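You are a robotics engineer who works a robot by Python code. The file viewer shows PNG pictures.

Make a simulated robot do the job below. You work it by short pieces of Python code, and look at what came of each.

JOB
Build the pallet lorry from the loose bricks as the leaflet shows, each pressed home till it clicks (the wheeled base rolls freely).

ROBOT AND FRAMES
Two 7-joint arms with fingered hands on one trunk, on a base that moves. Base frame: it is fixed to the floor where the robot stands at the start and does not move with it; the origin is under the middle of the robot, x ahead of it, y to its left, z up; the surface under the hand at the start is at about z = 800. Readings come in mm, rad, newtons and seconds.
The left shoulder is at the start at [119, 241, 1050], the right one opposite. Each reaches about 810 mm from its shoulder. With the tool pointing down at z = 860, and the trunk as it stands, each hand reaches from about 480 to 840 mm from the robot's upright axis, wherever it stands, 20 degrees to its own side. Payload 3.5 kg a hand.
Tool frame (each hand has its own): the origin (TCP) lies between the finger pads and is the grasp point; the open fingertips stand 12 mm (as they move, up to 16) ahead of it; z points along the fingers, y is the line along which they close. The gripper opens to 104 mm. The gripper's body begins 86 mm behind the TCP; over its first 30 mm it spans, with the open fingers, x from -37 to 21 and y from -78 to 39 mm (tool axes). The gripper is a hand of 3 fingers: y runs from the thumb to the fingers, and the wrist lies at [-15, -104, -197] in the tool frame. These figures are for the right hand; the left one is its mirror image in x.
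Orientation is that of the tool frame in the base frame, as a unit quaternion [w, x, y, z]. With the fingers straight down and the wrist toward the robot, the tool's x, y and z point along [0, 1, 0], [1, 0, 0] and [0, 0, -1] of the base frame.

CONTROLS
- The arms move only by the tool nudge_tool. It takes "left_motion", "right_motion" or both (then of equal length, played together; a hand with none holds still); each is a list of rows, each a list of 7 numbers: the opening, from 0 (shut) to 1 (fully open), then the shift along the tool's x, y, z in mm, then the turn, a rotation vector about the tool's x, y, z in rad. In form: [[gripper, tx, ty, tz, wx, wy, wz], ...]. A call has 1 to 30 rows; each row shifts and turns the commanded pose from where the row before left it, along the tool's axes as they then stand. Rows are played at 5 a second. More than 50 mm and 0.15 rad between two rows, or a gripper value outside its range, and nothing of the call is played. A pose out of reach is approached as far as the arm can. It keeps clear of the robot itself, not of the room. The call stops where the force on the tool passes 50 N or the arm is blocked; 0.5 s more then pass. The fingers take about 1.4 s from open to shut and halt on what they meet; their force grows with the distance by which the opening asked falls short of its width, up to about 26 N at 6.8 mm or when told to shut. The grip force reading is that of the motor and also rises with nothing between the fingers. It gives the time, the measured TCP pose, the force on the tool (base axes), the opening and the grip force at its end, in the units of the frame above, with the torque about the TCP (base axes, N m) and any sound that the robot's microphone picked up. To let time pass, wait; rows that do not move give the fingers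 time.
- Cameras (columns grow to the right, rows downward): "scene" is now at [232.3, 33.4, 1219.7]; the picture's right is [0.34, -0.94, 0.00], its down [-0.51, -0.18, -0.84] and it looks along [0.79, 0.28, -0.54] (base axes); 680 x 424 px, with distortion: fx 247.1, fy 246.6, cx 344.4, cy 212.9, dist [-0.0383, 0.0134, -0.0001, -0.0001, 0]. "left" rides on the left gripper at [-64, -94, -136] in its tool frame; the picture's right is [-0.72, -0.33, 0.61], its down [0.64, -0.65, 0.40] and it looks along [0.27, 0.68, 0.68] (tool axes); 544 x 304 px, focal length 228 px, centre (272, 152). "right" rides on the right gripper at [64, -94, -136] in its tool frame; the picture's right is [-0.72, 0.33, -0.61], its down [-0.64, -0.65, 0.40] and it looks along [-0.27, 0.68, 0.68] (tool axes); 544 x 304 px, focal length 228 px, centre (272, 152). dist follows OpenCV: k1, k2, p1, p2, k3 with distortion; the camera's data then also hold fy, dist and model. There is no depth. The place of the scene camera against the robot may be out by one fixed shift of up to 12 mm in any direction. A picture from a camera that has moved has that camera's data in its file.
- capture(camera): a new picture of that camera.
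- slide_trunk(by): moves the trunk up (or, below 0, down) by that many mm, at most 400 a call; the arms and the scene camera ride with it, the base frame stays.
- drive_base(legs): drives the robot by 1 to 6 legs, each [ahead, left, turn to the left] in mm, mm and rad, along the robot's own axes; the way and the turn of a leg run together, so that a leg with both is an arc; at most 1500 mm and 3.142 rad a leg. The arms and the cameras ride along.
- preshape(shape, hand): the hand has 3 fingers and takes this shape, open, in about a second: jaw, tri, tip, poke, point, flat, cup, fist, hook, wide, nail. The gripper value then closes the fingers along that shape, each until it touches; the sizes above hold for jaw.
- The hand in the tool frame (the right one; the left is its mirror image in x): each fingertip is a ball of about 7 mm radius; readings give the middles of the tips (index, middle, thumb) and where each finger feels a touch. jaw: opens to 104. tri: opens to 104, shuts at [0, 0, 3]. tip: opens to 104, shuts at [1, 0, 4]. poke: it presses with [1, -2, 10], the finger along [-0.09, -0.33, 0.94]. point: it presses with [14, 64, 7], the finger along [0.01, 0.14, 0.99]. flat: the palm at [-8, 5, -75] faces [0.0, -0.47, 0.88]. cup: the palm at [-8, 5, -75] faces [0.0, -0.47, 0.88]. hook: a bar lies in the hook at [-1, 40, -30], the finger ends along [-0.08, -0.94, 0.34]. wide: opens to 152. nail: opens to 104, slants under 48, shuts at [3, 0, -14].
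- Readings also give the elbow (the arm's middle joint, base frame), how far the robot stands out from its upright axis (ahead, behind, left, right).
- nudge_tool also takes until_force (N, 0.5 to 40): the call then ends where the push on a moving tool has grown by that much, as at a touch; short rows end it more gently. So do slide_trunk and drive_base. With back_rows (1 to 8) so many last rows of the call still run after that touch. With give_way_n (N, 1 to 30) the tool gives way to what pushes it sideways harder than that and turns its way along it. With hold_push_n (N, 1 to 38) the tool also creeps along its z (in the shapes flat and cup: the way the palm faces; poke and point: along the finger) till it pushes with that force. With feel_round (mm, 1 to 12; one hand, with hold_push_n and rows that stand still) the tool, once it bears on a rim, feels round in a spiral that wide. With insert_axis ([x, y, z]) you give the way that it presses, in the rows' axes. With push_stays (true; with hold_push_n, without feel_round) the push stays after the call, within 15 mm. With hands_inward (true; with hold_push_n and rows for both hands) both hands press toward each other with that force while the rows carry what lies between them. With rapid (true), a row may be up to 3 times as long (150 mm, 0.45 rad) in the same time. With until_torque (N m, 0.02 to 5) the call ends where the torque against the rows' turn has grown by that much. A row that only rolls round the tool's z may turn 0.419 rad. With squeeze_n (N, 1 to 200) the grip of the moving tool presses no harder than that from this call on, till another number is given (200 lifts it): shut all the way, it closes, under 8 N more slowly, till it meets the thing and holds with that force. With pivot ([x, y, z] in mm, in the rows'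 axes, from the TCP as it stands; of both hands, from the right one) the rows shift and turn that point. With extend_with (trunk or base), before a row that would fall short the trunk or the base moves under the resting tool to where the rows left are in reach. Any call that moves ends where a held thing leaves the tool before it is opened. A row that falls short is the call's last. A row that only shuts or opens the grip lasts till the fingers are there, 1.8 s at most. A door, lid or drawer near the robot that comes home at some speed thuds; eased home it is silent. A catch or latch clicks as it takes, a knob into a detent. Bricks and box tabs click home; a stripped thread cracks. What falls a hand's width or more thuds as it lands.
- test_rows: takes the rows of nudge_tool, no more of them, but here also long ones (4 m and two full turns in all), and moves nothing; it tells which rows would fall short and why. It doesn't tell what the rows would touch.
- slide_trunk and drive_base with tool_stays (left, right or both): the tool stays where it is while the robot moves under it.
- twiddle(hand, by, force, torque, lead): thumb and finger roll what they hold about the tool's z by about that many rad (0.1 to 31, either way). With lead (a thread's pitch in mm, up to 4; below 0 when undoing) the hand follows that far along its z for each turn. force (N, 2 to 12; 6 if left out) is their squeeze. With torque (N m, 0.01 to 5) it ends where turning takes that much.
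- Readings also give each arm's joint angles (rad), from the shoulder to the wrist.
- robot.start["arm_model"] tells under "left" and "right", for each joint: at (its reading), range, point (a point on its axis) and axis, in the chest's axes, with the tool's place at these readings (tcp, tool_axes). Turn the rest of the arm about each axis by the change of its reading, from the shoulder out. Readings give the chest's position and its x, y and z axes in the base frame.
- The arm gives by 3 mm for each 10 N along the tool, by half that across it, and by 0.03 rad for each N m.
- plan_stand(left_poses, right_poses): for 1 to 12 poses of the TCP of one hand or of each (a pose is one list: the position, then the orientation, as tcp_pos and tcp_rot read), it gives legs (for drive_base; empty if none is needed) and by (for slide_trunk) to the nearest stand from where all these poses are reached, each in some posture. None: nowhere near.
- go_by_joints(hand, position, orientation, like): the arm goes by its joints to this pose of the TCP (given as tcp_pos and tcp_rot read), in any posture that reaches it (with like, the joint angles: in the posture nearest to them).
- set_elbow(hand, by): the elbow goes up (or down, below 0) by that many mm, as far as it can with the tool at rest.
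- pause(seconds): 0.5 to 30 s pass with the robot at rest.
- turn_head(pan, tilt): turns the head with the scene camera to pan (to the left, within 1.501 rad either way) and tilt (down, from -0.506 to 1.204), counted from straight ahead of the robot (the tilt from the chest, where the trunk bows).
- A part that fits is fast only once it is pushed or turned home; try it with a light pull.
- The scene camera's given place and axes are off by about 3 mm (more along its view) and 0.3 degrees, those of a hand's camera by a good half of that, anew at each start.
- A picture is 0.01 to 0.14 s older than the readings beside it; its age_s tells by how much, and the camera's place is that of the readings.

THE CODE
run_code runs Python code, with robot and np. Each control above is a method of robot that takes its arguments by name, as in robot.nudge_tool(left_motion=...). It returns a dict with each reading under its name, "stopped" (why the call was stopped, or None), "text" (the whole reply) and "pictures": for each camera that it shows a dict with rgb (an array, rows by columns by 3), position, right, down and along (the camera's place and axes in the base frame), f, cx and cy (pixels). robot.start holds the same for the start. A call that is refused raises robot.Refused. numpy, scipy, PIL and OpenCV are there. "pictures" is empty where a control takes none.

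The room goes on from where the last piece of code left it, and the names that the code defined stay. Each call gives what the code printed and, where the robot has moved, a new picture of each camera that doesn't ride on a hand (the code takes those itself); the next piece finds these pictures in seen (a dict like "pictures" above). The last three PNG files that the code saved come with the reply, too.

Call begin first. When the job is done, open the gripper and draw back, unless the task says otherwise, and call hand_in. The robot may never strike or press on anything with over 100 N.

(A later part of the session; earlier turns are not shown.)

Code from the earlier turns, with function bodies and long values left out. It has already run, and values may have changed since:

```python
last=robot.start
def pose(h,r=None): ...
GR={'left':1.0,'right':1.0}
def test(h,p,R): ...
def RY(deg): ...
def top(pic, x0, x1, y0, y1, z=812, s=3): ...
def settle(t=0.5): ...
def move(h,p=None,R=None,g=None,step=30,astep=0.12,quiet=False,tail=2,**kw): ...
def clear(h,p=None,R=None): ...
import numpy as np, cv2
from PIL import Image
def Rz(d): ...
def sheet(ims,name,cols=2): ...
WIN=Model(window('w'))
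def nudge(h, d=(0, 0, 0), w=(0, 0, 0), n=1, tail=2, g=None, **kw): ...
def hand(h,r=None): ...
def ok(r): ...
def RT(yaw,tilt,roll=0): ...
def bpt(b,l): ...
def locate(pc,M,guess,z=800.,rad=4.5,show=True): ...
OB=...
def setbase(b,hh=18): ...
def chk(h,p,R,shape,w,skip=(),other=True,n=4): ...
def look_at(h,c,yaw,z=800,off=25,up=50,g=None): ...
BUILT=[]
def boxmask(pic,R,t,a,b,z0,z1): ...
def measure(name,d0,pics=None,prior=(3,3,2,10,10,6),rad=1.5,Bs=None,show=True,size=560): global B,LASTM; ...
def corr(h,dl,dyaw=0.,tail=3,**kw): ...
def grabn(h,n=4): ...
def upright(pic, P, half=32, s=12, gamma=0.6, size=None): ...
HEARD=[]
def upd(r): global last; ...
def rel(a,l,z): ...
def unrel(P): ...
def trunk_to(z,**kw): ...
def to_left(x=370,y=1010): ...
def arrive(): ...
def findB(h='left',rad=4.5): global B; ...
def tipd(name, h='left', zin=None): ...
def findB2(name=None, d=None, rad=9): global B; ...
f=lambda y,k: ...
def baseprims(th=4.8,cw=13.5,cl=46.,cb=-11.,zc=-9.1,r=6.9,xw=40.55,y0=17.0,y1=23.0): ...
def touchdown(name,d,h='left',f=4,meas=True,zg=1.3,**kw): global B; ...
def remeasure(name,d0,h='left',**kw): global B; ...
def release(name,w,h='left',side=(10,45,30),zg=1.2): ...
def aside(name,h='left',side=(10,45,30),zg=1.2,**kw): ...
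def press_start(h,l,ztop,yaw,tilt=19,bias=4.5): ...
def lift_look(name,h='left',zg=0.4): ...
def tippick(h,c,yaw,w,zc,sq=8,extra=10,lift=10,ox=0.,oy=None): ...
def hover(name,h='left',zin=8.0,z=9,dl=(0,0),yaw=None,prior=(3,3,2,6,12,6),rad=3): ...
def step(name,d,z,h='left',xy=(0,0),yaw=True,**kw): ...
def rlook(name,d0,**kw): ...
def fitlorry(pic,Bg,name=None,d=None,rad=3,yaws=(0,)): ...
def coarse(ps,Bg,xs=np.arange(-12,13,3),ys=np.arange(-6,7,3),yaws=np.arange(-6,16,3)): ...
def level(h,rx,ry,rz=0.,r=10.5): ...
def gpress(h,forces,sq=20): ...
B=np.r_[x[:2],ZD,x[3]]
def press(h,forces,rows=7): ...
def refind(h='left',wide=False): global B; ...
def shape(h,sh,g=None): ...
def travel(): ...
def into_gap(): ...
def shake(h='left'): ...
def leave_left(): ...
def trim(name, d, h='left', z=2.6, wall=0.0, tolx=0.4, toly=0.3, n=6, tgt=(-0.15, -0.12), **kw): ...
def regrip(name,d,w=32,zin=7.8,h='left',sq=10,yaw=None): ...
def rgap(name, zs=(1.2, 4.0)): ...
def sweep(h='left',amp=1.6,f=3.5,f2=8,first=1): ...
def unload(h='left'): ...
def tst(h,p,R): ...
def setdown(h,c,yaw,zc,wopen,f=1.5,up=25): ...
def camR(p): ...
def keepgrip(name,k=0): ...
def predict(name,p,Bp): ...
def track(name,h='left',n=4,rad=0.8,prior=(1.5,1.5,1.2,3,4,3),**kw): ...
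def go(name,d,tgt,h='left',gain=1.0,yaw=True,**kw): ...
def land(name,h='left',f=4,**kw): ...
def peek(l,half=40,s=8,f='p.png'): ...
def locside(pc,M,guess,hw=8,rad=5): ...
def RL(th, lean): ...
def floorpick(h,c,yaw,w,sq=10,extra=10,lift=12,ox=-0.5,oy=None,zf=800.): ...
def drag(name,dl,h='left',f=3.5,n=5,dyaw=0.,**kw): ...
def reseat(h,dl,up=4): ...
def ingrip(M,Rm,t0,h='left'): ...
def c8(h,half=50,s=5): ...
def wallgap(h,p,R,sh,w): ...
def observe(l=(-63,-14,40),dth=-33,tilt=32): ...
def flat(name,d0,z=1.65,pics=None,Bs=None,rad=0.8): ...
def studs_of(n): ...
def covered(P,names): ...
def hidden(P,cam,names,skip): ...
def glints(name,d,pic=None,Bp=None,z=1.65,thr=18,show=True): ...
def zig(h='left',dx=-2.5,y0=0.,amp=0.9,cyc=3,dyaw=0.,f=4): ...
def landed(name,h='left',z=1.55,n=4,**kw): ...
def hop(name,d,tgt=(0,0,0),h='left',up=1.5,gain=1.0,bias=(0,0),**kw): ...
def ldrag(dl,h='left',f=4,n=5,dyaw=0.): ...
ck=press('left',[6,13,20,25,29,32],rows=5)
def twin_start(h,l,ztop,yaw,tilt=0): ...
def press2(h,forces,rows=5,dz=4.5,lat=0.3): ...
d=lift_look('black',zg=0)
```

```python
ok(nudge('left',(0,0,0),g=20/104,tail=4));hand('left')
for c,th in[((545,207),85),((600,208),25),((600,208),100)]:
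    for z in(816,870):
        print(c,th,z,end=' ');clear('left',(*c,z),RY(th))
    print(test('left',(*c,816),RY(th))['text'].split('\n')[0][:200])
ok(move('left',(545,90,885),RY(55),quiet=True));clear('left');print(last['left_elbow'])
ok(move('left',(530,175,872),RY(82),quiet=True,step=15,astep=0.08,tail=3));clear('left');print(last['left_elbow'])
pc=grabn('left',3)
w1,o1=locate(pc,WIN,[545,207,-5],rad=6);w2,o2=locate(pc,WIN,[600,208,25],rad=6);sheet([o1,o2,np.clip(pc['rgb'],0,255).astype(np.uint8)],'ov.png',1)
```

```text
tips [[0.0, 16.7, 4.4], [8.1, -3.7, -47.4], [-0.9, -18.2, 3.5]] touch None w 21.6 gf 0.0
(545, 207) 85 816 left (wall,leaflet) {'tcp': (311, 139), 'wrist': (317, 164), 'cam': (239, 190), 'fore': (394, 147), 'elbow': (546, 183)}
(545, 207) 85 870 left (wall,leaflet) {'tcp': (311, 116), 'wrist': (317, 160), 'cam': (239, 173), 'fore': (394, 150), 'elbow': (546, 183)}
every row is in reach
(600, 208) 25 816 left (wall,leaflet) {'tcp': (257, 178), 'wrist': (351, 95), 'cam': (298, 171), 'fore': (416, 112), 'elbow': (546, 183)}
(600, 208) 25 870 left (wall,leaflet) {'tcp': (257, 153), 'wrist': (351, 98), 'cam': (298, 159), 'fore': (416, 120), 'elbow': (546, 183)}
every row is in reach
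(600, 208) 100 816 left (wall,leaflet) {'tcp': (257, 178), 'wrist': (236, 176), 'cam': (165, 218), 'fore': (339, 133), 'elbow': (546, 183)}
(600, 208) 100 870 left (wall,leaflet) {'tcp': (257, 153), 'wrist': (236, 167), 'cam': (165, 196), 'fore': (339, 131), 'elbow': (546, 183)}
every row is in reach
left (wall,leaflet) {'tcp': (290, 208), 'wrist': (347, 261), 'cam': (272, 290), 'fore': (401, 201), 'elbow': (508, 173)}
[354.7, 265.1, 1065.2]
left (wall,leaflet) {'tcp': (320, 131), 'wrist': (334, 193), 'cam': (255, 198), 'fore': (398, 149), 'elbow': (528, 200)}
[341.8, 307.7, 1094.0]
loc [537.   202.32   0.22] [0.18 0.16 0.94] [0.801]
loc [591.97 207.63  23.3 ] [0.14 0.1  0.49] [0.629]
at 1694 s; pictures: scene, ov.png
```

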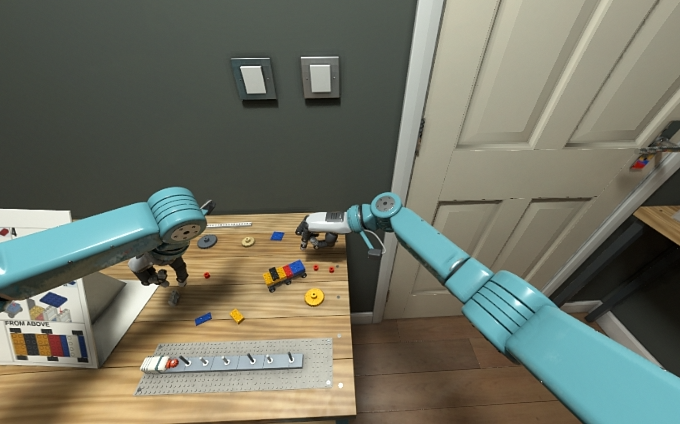

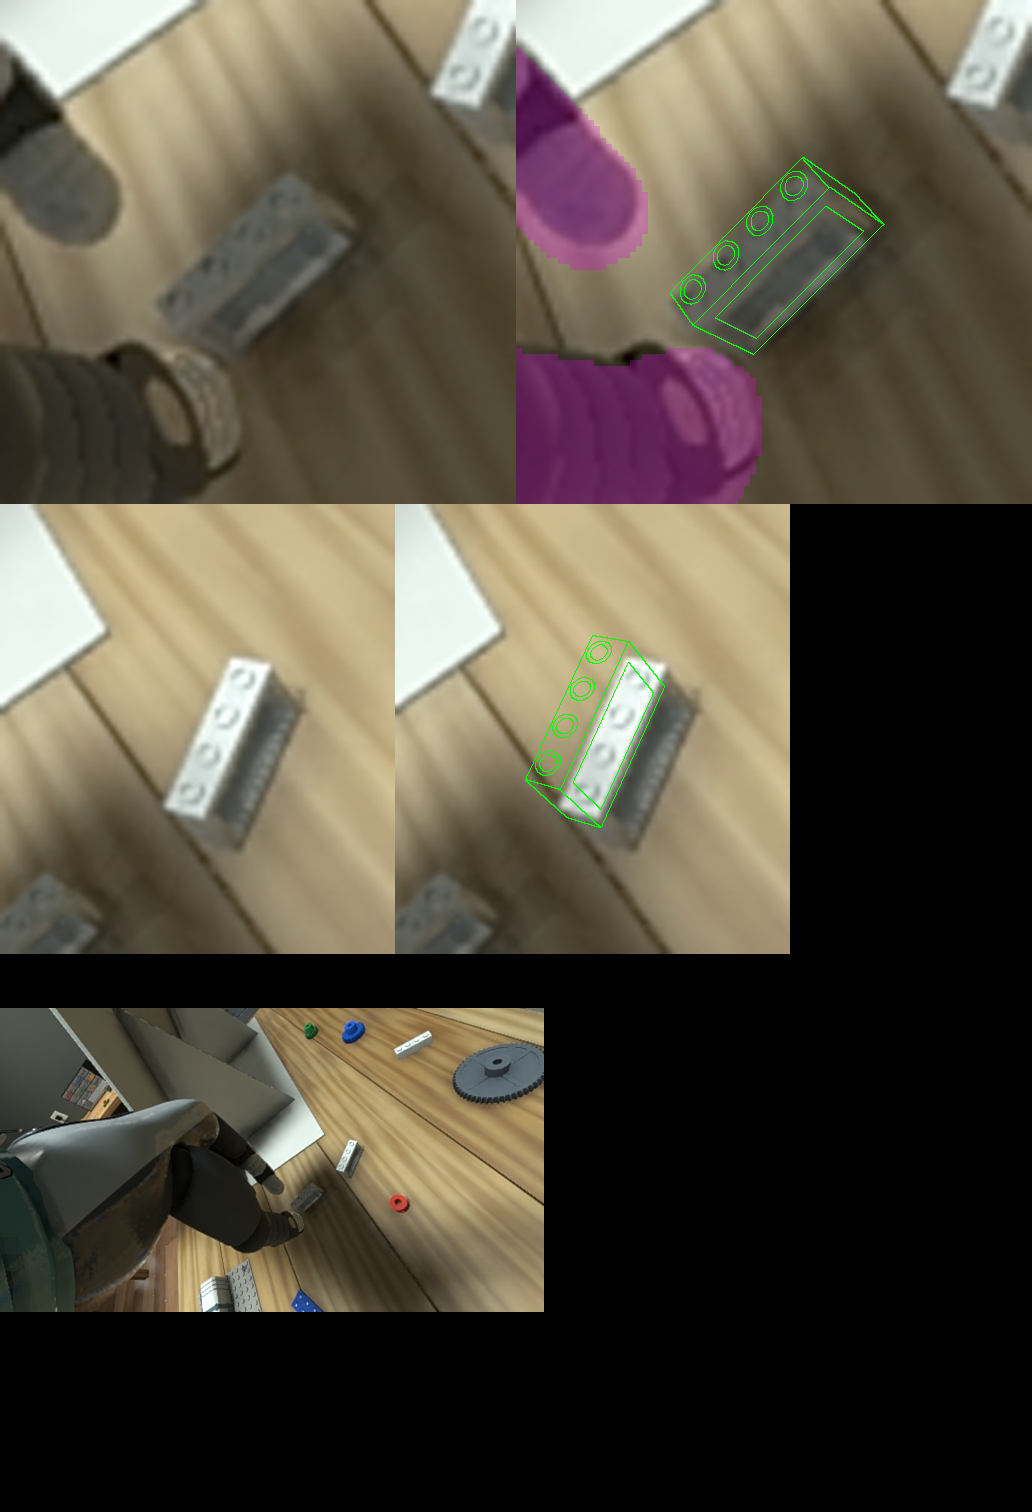

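```python
a=top(pc,505,625,170,240,z=819.2,s=8);a=(255*(np.clip(a,0,255)/255.)**0.7).astype(np.uint8).copy()
for X in range(510,625,10): cv2.line(a,(0,int((625-X)*8)),(12,int((625-X)*8)),(255,0,0),1);cv2.putText(a,str(X),(14,int((625-X)*8)+4),0,0.4,(255,0,0))
for Y in range(180,240,10): cv2.line(a,(int((240-Y)*8),0),(int((240-Y)*8),12),(255,0,0),1);cv2.putText(a,str(Y),(int((240-Y)*8)-12,26),0,0.4,(255,0,0))
Image.fromarray(a).save('ov.png')
```

```text
at 1694 s; pictures: ov.png
```

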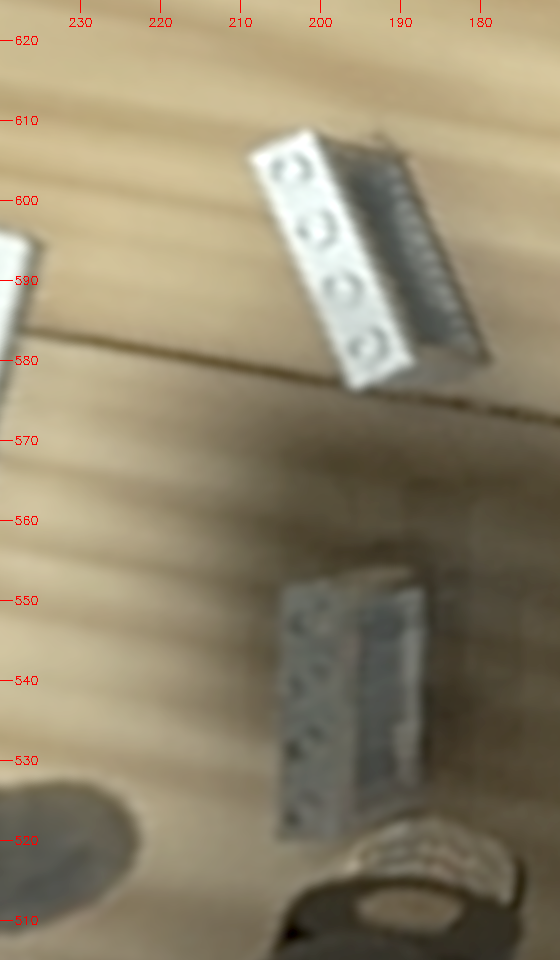

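```python
w1,o1=locate(pc,WIN,[536,201,-1],rad=1.5);w2,o2=locate(pc,WIN,[592.6,198.5,24],rad=1.5)
OB['win1']=(*w1,16,4,21);OB['win2']=(*w2,16,4,21)
th=w1[2]+90
m=chk('left',(*w1[:2],817),RY(th),'tip',22,skip=('win1',));assert m>3
clear('left',(*w1[:2],817),RY(th))
tippick('left',w1[:2],th,8,813.5,sq=5,extra=14,lift=14,ox=-0.5)
clear('left');sheet([o1,o2,c8('left')],'ov.png',1)
```

```text
loc [534.94 202.2    0.22] [0.15 0.14 0.85] [0.76]
loc [592.48 197.48  23.9 ] [0.06 0.04 0.22] [0.353]
chk left [(35.2, 'win2'), (52.7, 'bush3'), (61.2, 'bplate'), (84.4, 'motor')]
left (wall,leaflet) {'tcp': (320, 135), 'wrist': (317, 170), 'cam': (241, 189), 'fore': (387, 122), 'elbow': (528, 200)}
at [533.8, 200.3, 816.5] want [534.44 201.09 816.9 ]
shut [533.8, 200.4, 816.6] [-0.2, -0.2, 0.3] None
  tips [[-1.5, 4.4, 4.2], [8.0, -2.7, -54.1], [1.0, -11.1, 4.6]] touch [[-2.0, 0.2, -0.2], None, [-0.9, -6.7, -1.4]] w 0.0 gf 4.9
lift [532.5, 202.5, 829.7] None
  tips [[-1.5, 4.4, 4.2], [8.2, -2.0, -56.9], [1.0, -11.1, 4.6]] touch [[-1.6, 0.5, -1.4], None, [-1.8, -7.0, -1.4]] w 0.0 gf 4.5
left (wall,leaflet) {'tcp': (322, 128), 'wrist': (319, 170), 'cam': (243, 184), 'fore': (388, 126), 'elbow': (527, 197)}
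at 1701 s; pictures: scene, ov.png
```

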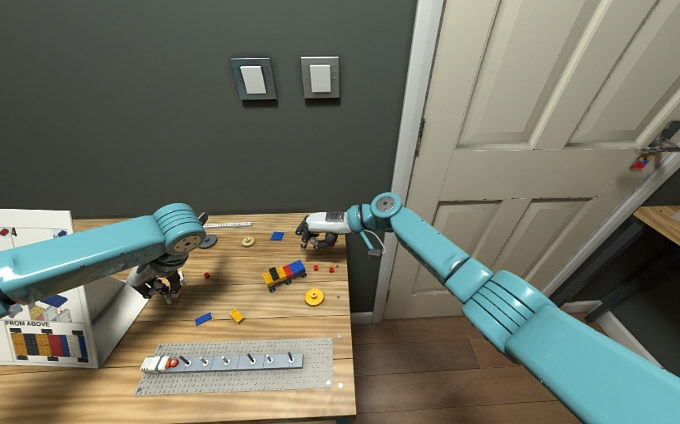

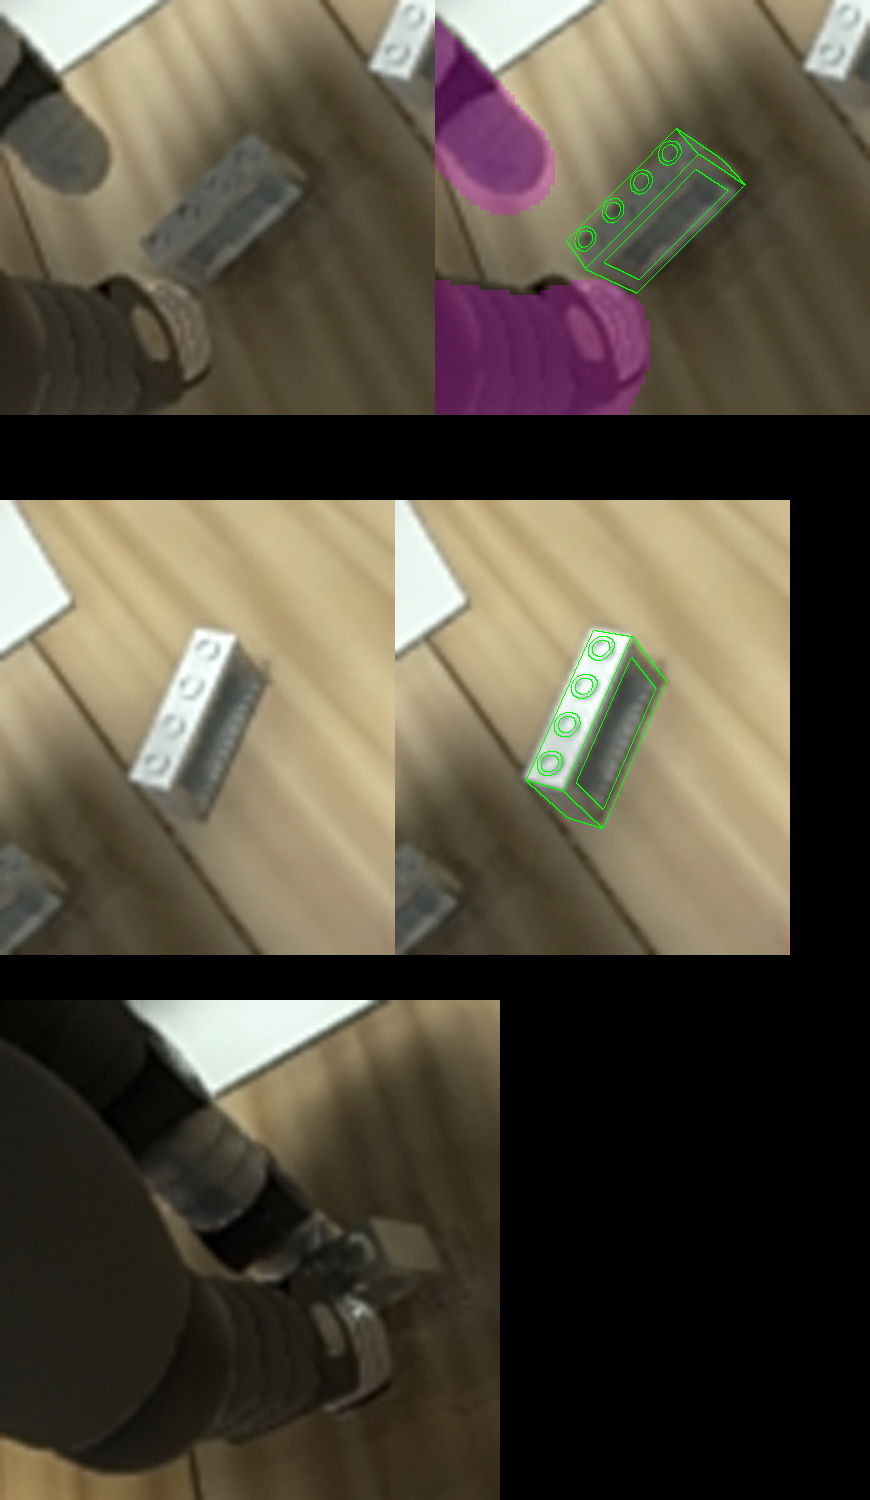

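```python
del OB['win1']
ok(move('left',(538,140,832),RY(84),step=15,quiet=True,tail=0));S=(560,82)
ok(move('left',(*S,828),RY(80),step=15,quiet=True));hand('left')
setdown('left',S,80,816.6,24,f=1.8,up=35)
pc=look_at('left',S,-5,up=62,off=22,g=42/104);pc=grabn('left',3)
x,ov=locate(pc,WIN,[*S,-10],rad=4);sheet([ov],'ov.png',1);print(last['left_elbow'])
```

```text
tips [[-0.7, 4.5, 3.8], [8.2, -2.0, -56.9], [-0.8, -6.4, 3.5]] touch [[-2.0, 1.3, 0.2], None, [-0.7, -3.0, -0.7]] w 0.0 gf 4.7
down [561.2, 81.3, 812.1] True
  tips [[0.3, 20.3, 3.6], [9.0, -3.2, -47.3], [0.3, -20.1, 2.9]] touch None w 26.8 gf 0.1
left (wall,leaflet) {'tcp': (276, 208), 'wrist': (381, 157), 'cam': (365, 228), 'fore': (441, 146), 'elbow': (561, 255)}
loc [562.98  80.2  -13.38] [0.05 0.03 0.19] [0.4]
[315.1, 351.7, 1141.8]
at 1714 s; pictures: scene, ov.png
```

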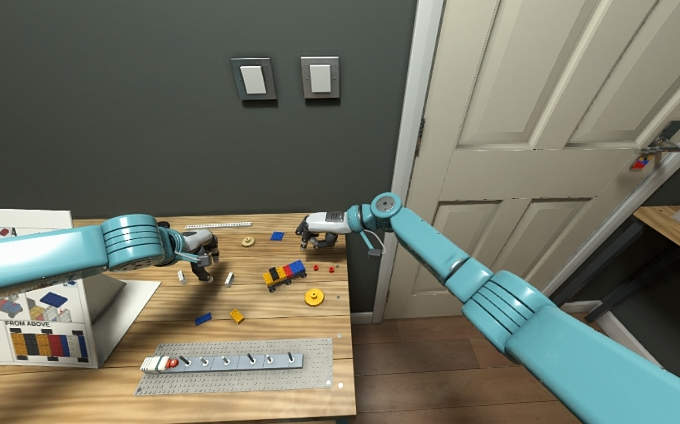

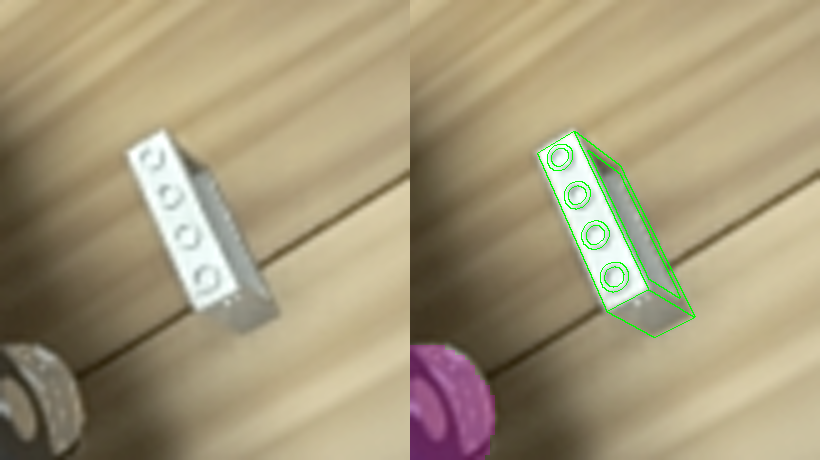

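```python
def centrepick(h,M,c,w,zc,sq,want=(-1.4,1.4),extra=11,lift=14,tol=0.7,yawoff=0):
    R=RY(c[2]+yawoff);p=np.array([c[0],c[1],zc+3.4])-R@np.array([want[0],want[1],0])
    ok(move(h,p+[0,0,34],R,g=(w+extra)/104,quiet=True,tail=3));ok(move(h,p+[0,0,16],R,quiet=True,tail=3,step=10));e=p+[0,0,16]-pose(h)[0]
    ok(nudge(h,np.array([0,0,-16])+e*0.5,n=8,tail=2,until_force=3))
    for i in range(3):
        pc=grabn(h,3);x,ov=locate(pc,M,c,rad=2);t=pc['R'].T@(np.r_[x[:2],zc]-pc['tcp']);print('  in tool',t)
        if abs(t[0]-want[0])<tol and abs(t[1]-want[1])<1.3: break
        ok(nudge(h,R@np.array([t[0]-want[0],t[1]-want[1],0]),n=1,tail=3,until_force=3))
    GR[h]=0.
    r=upd(robot.nudge_tool(**{h+'_motion':[[0]*7]*3},squeeze_n=sq));print('shut',r[h+'_tcp_pos'],r[h+'_ft_force']);hand(h)
    if lift: ok(nudge(h,(0,0,lift),n=3));hand(h)
    return ov
upd(robot.set_elbow(hand='left',by=-60.));print(last['left_elbow']);clear('left')
w1=x.copy();ov=centrepick('left',WIN,w1,32,812.5,sq=10);sheet([ov,c8('left')],'ov.png',1)
```

```text
[299.5, 353.6, 1088.2]
left (wall,leaflet) {'tcp': (277, 208), 'wrist': (381, 158), 'cam': (365, 229), 'fore': (446, 144), 'elbow': (577, 242)}
loc [562.33  79.99 -13.17] [0.13 0.09 0.49] [0.767]
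  in tool [-2.   -0.38  3.68]
loc [562.58  79.25 -12.94] [0.13 0.08 0.47] [0.742]
  in tool [-1.81  2.3   4.15]
shut [560.6, 81.5, 817.1] [-0.2, 0.4, -0.5]
  tips [[-0.6, 20.1, 3.4], [10.0, -3.2, -55.0], [-0.5, -20.6, 3.0]] touch [[-0.4, 16.1, 4.0], None, [-0.1, -17.1, 3.1]] w 28.3 gf 10.2
  tips [[-0.6, 20.1, 3.4], [9.2, -1.4, -58.8], [-0.5, -20.6, 3.0]] touch [[-0.3, 15.7, 4.2], None, [0.9, -15.4, 3.1]] w 28.3 gf 9.7
at 1724 s; pictures: scene, ov.png
```

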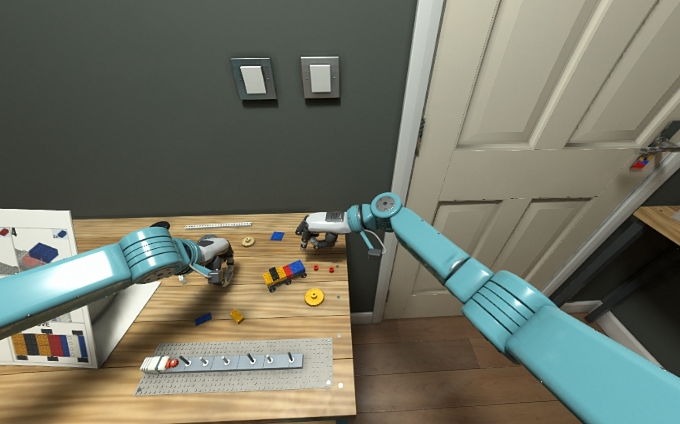

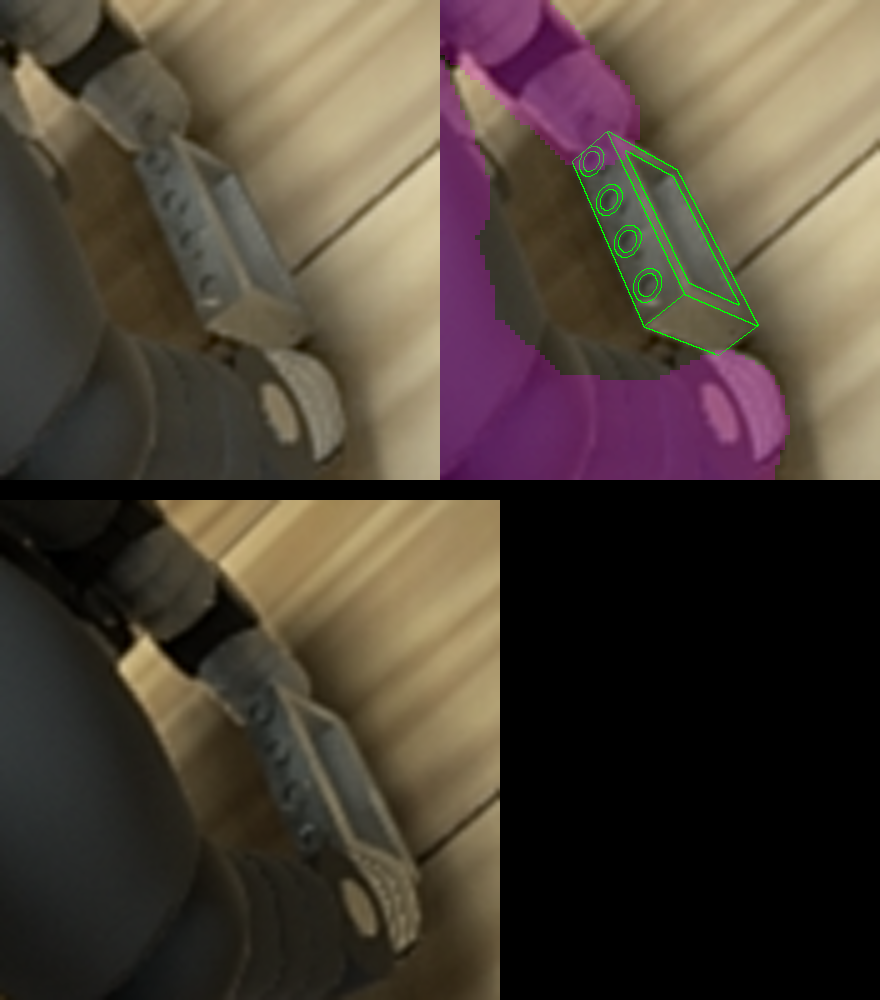

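```python
Ro=RT(B[3]-33,32);po=bpt(B,(-92,-18,38));chk('right',po,Ro,'poke',0);ok(move('right',po,Ro,quiet=True,step=15))
ok(nudge('left',(0,0,38),n=4,tail=0))
ok(move('left',(560,10,872),RY(B[3]-90),step=15,astep=0.1,quiet=True));clear('left');print(last['left_elbow'])
d=hover('winA',zin=13,z=7);keepgrip('winA');print(last['left_elbow'])
```

```text
chk right [(42.3, 'bush1'), (46.6, 'base'), (49.2, 'wheels'), (50.6, 'bush2')]
left (wall,leaflet) {'tcp': (263, 289), 'wrist': (361, 284), 'cam': (316, 349), 'fore': (408, 219), 'elbow': (502, 167)}
[358.4, 251.8, 1056.2]
chk left [(39.7, 'ygear'), (52.7, 'otherhand'), (55.9, 'bush1'), (85.7, 'bush2')]
  tips [[1.2, 19.6, 3.3], [9.2, -1.4, -58.8], [-1.3, -21.1, 2.9]] touch [[-0.8, 16.9, 3.7], None, [-1.9, -16.2, 3.4]] w 28.0 gf 9.8
  lorry by left [548.19 -52.72 815.01 108.2 ] [0.06 0.08 0.15 0.06] [0.58]
  lorry by right [548.24 -50.28 815.44 108.03] [0.05 0.19 0.11 0.06] [0.497]
  part winA d [ 0.33  2.19  7.19  0.21 -0.55  1.46] sd [0.08 0.1  0.07 0.33 0.35 0.31] [0.609, 0.45]
[371.1, 180.0, 1037.6]
at 1731 s; pictures: scene, ov.png
```

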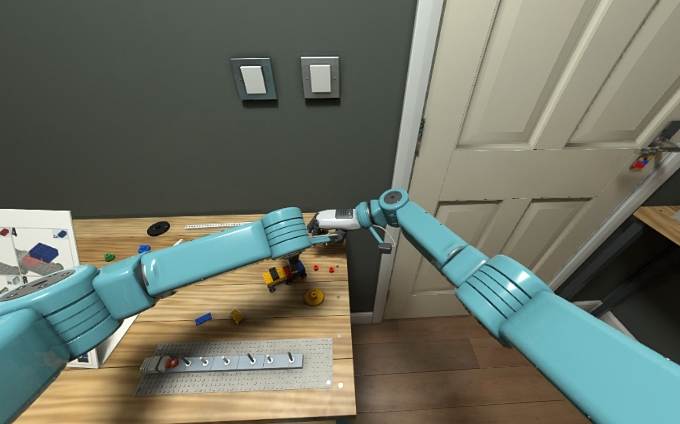

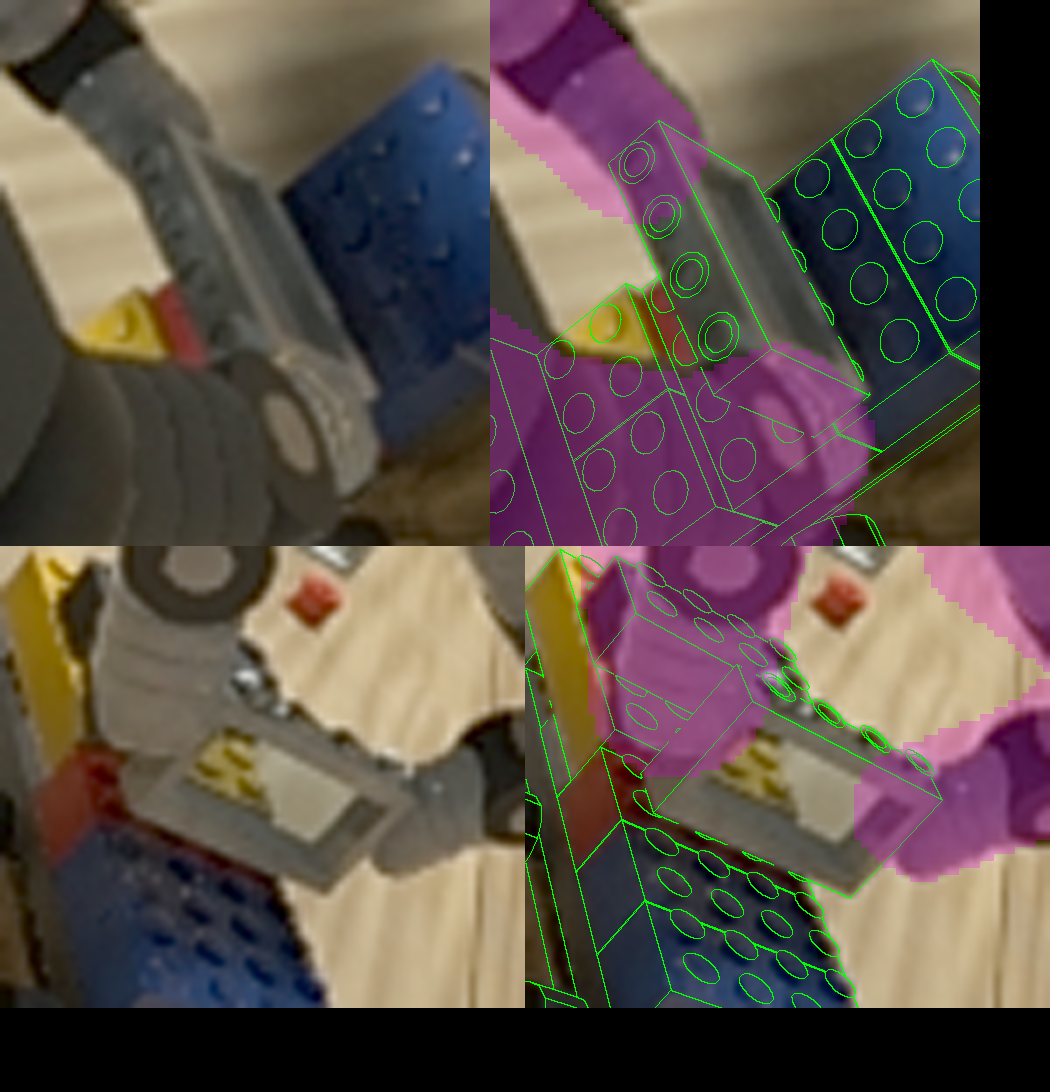

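```python
PW_=(1.2,1.5,1.0,1.5,2,1.5)
d=go('winA',d,(0,0,3.0),prior=PW_);keepgrip('winA')
def hop2(name,d,tgt=(0,0,0),h='left',up=1.5,gain=0.9,f=2.5,prior=PW_,**kw):
    if up>0: ok(corr(h,(0,0,up),tail=0))
    dy=(tgt[2]-d[5])*0.8 if abs(tgt[2]-d[5])>0.5 else 0.
    ok(corr(h,((tgt[0]-d[0])*gain,(tgt[1]-d[1])*gain,0),dyaw=dy,n=1,tail=1))
    r=nudge(h,(0,0,-4),n=8,tail=0,until_force=2.0)
    if f: r=upd(robot.nudge_tool(**{h+'_motion':[[GR[h],0,0,0,0,0,0]]*4},hold_push_n=f))
    else: r=settle()
    print('hop',r[h+'_tcp_pos'],r[h+'_ft_force'])
    return track(name,h,prior=prior,rad=1.0,**kw)
d=hop2('winA',d,up=0)
```

```text
[552.9, -70.1, 845.0] [-0.6, 0.0, 0.0] None
  lorry by left [548.41 -52.24 815.83 108.21] [0.561]
  lorry by right [548.26 -50.33 815.4  108.05] [0.489]
  by grip [-0.79  0.3   2.72  0.14 -0.64  0.46]
  part winA d [-0.15  0.33  2.69  1.07 -0.74 -1.16] sd [0.09 0.13 0.07 0.46 0.36 0.35] [0.556, 0.472]
hop [553.9, -70.5, 843.5] [-1.1, -0.2, 2.6]
  lorry by left [547.86 -52.8  815.79 108.22] [0.554]
  lorry by right [547.95 -49.45 815.52 108.08] [0.499]
  by grip [-0.38 -0.13  1.2   1.15 -0.62 -0.37]
  part winA d [-0.07 -0.28  1.71  0.86 -3.22  1.12] sd [0.11 0.16 0.08 0.4  0.42 0.38] [0.612, 0.443]
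at 1736 s; pictures: scene, ov.png
```

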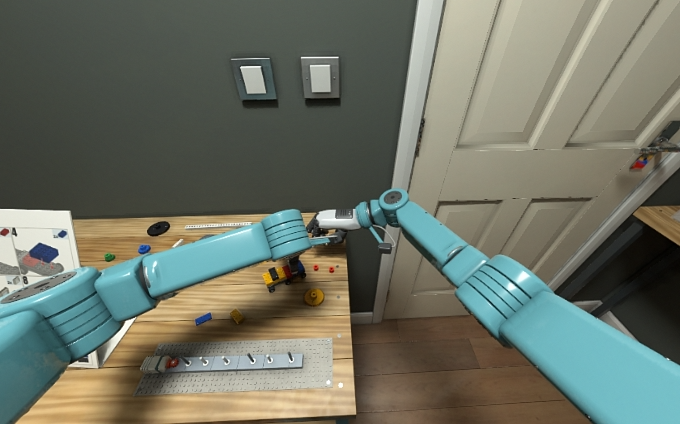

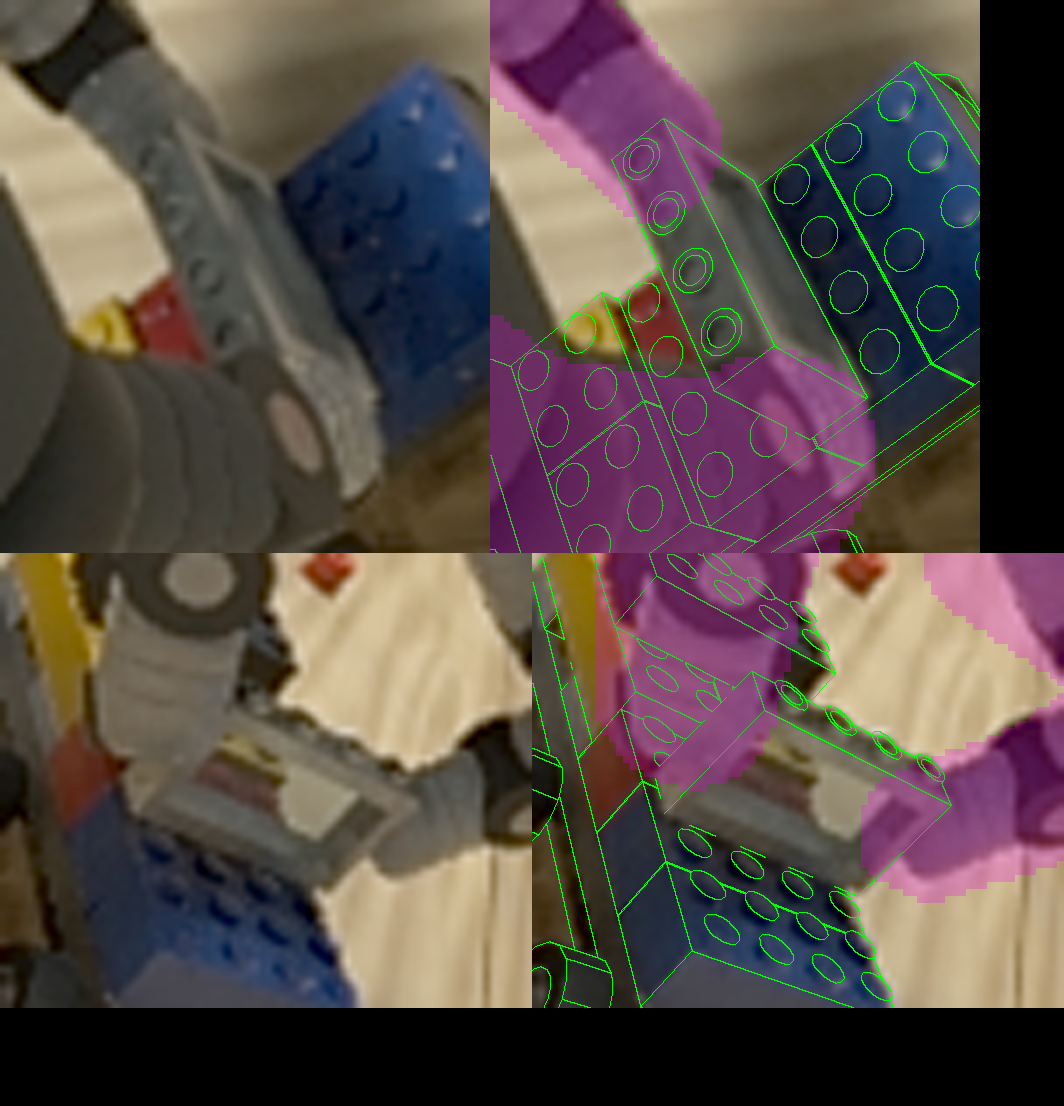

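```python
ldrag((0,2.5),f=3.5);d=track('winA',prior=PW_,rad=1.2)
```

```text
drag [551.7, -69.9, 843.7] [ 0.   -1.76  3.4 ] None
  lorry by left [547.8  -50.77 815.87 108.31] [0.565]
  lorry by right [547.7  -48.47 815.35 108.07] [0.524]
  by grip [-0.97  1.28  1.21  0.9  -0.68 -0.31]
  part winA d [-0.37  0.69  1.63  0.31 -4.32  1.  ] sd [0.1  0.14 0.08 0.43 0.42 0.37] [0.599, 0.434]
at 1738 s; pictures: scene, ov.png
```

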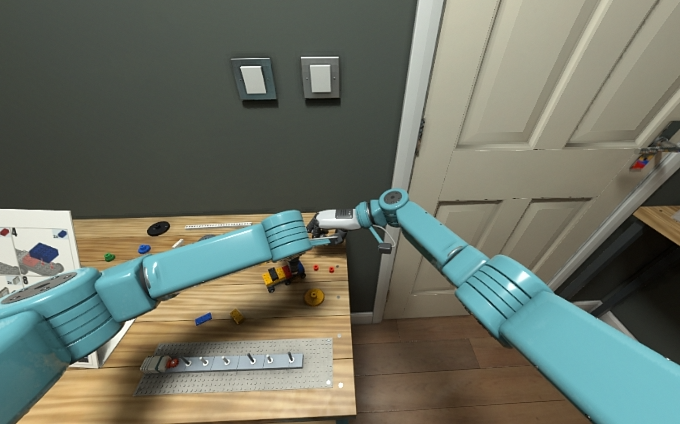

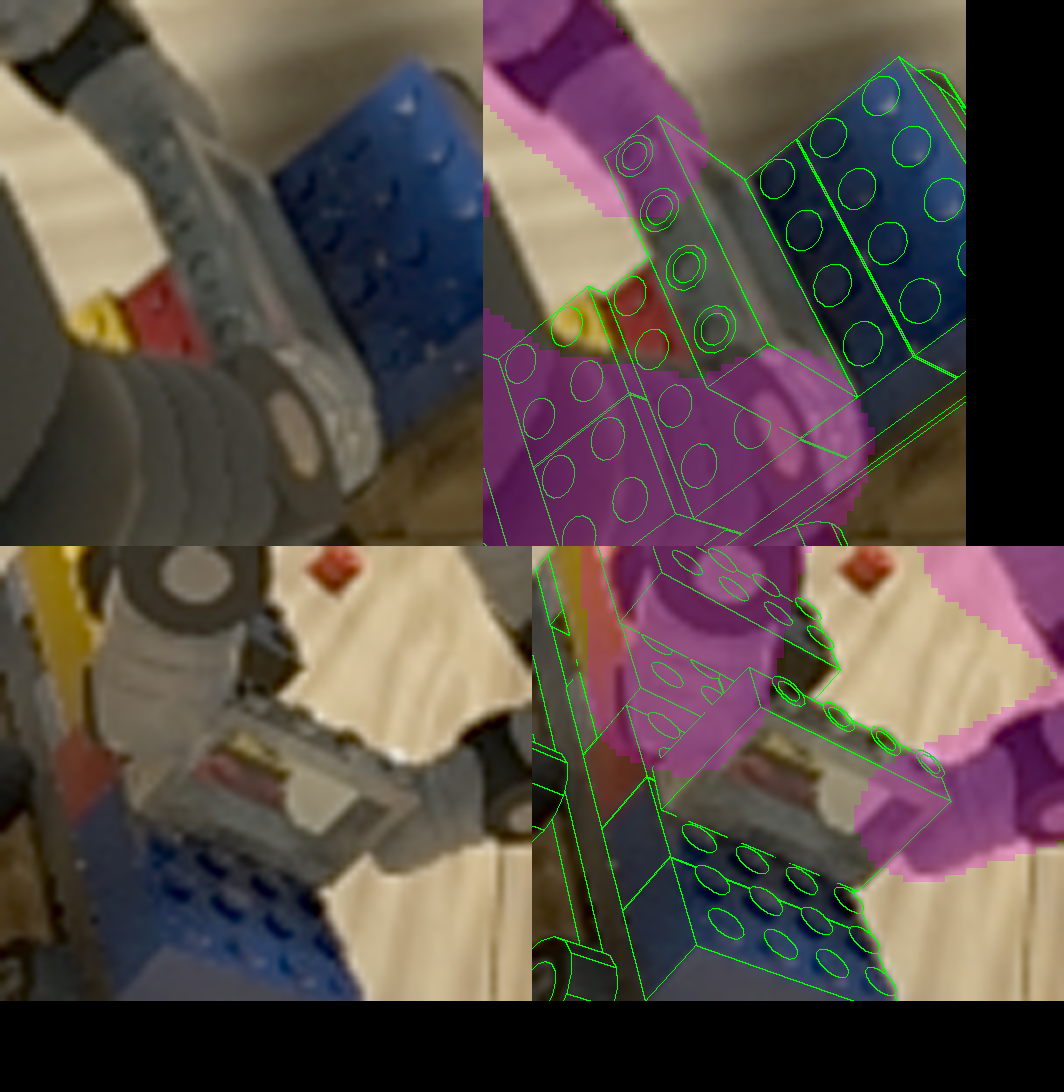

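```python
keepgrip('winA')
ok(corr('left',(0,0,2.0),tail=1))
level('left',0,3.8,0,r=16)
d=track('winA',prior=(1.2,1.5,1.0,1.5,3,1.5),rad=1.0);keepgrip('winA')
```

```text
lorry by left [548.45 -52.74 815.87 107.48] [0.559]
  lorry by right [547.35 -49.84 815.38 107.27] [0.528]
  by grip [-0.15  0.06  2.65  0.76 -0.39  1.57]
  part winA d [-1.44  0.9   2.88  0.29  3.87  1.04] sd [0.08 0.13 0.08 0.38 0.36 0.33] [0.56, 0.497]
at 1739 s; pictures: scene, ov.png
```

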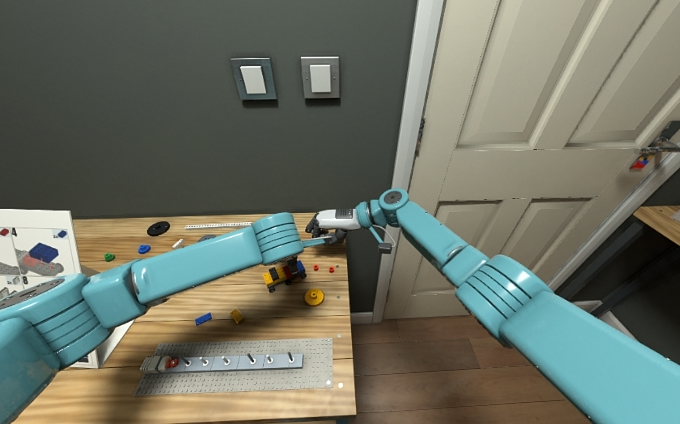

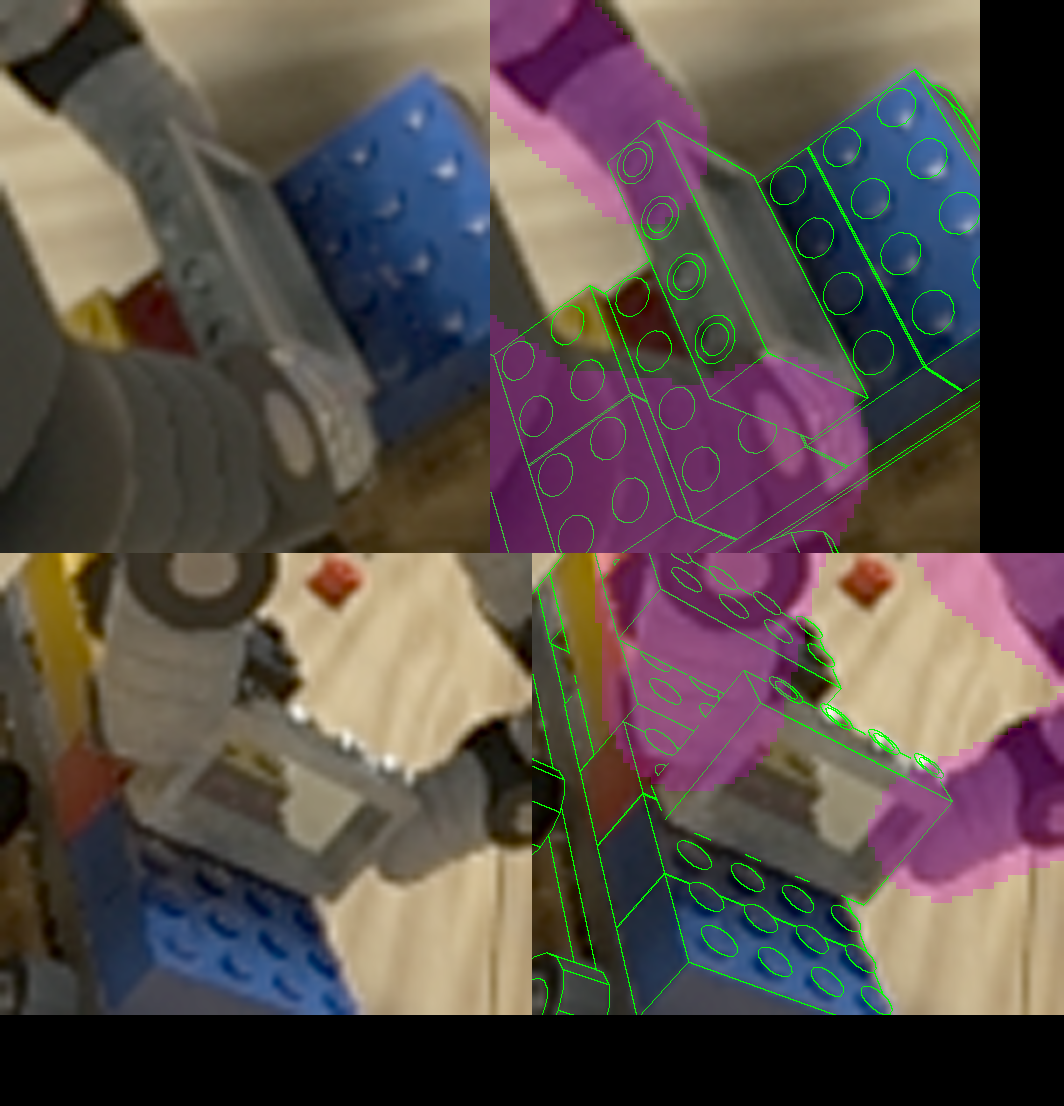

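```python
ok(corr('left',(0,0,0.5),tail=0))
level('left',0,-3.6,-0.8,r=16)
d=track('winA',prior=(1.2,1.5,1.0,1.5,3,1.5),rad=1.0,show=False);keepgrip('winA')
d=hop2('winA',d,tgt=(0.35,0,0),up=0)
```

```text
lorry by left [547.59 -51.97 816.22 107.62] [0.582]
  lorry by right [547.48 -49.87 815.43 107.28] [0.518]
  by grip [-0.66  1.62  2.42  0.02 -0.23  0.42]
  part winA d [-0.32  1.41  2.05  1.84 -1.26  0.98] sd [0.1  0.13 0.07 0.4  0.43 0.35] [0.579, 0.455]
hop [553.8, -69.5, 844.0] [0.2, 0.0, 2.0]
  lorry by left [548.62 -52.22 816.09 107.55] [0.565]
  lorry by right [547.57 -50.21 815.43 107.28] [0.52]
  by grip [-0.12 -0.25  1.31  1.83 -1.21  0.1 ]
  part winA d [ 0.32 -0.54  1.76  0.77 -1.46 -0.75] sd [0.1  0.12 0.07 0.37 0.37 0.33] [0.588, 0.466]
at 1744 s; pictures: scene, ov.png
```

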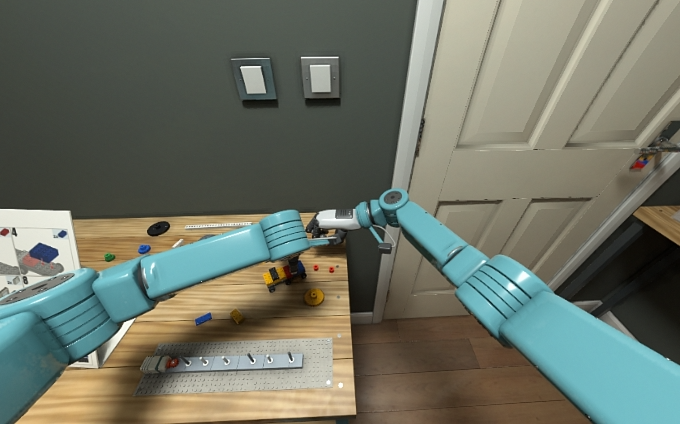

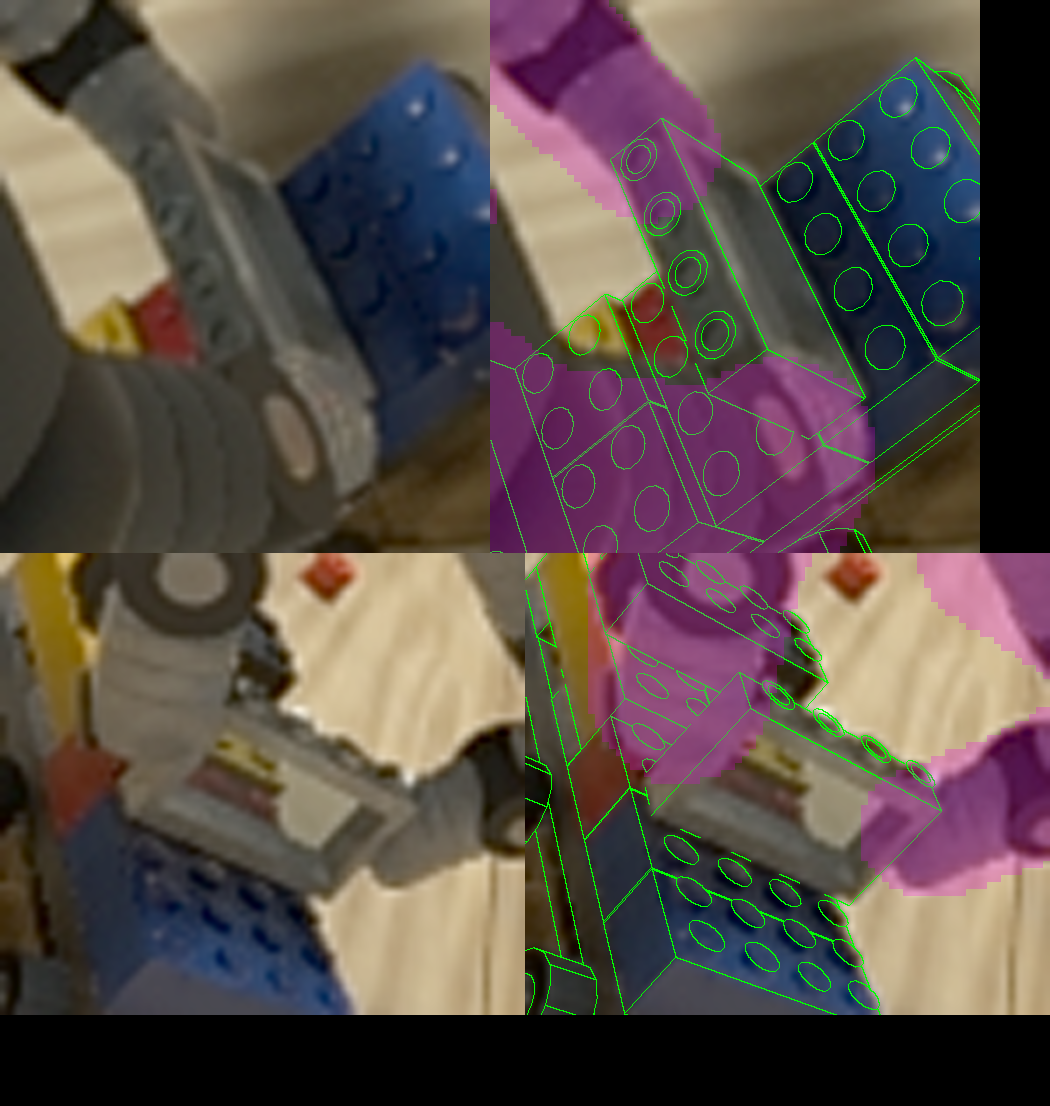

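```python
keepgrip('winA');ldrag((0,2.6),f=3.5,n=7);d=track('winA',prior=PW_,rad=1.2)
```

```text
drag [550.8, -71.4, 841.7] [-0.09 -1.92  3.58] None
  lorry by left [547.68 -53.42 815.53 107.36] [0.565]
  lorry by right [547.45 -50.62 815.43 107.08] [0.548]
  by grip [ 1.24  0.85  0.92  0.64 -1.32 -0.56]
  part winA d [ 0.4   0.44  1.47  0.47  0.82 -0.33] sd [0.09 0.16 0.08 0.41 0.38 0.39] [0.614, 0.482]
at 1746 s; pictures: scene, ov.png
```

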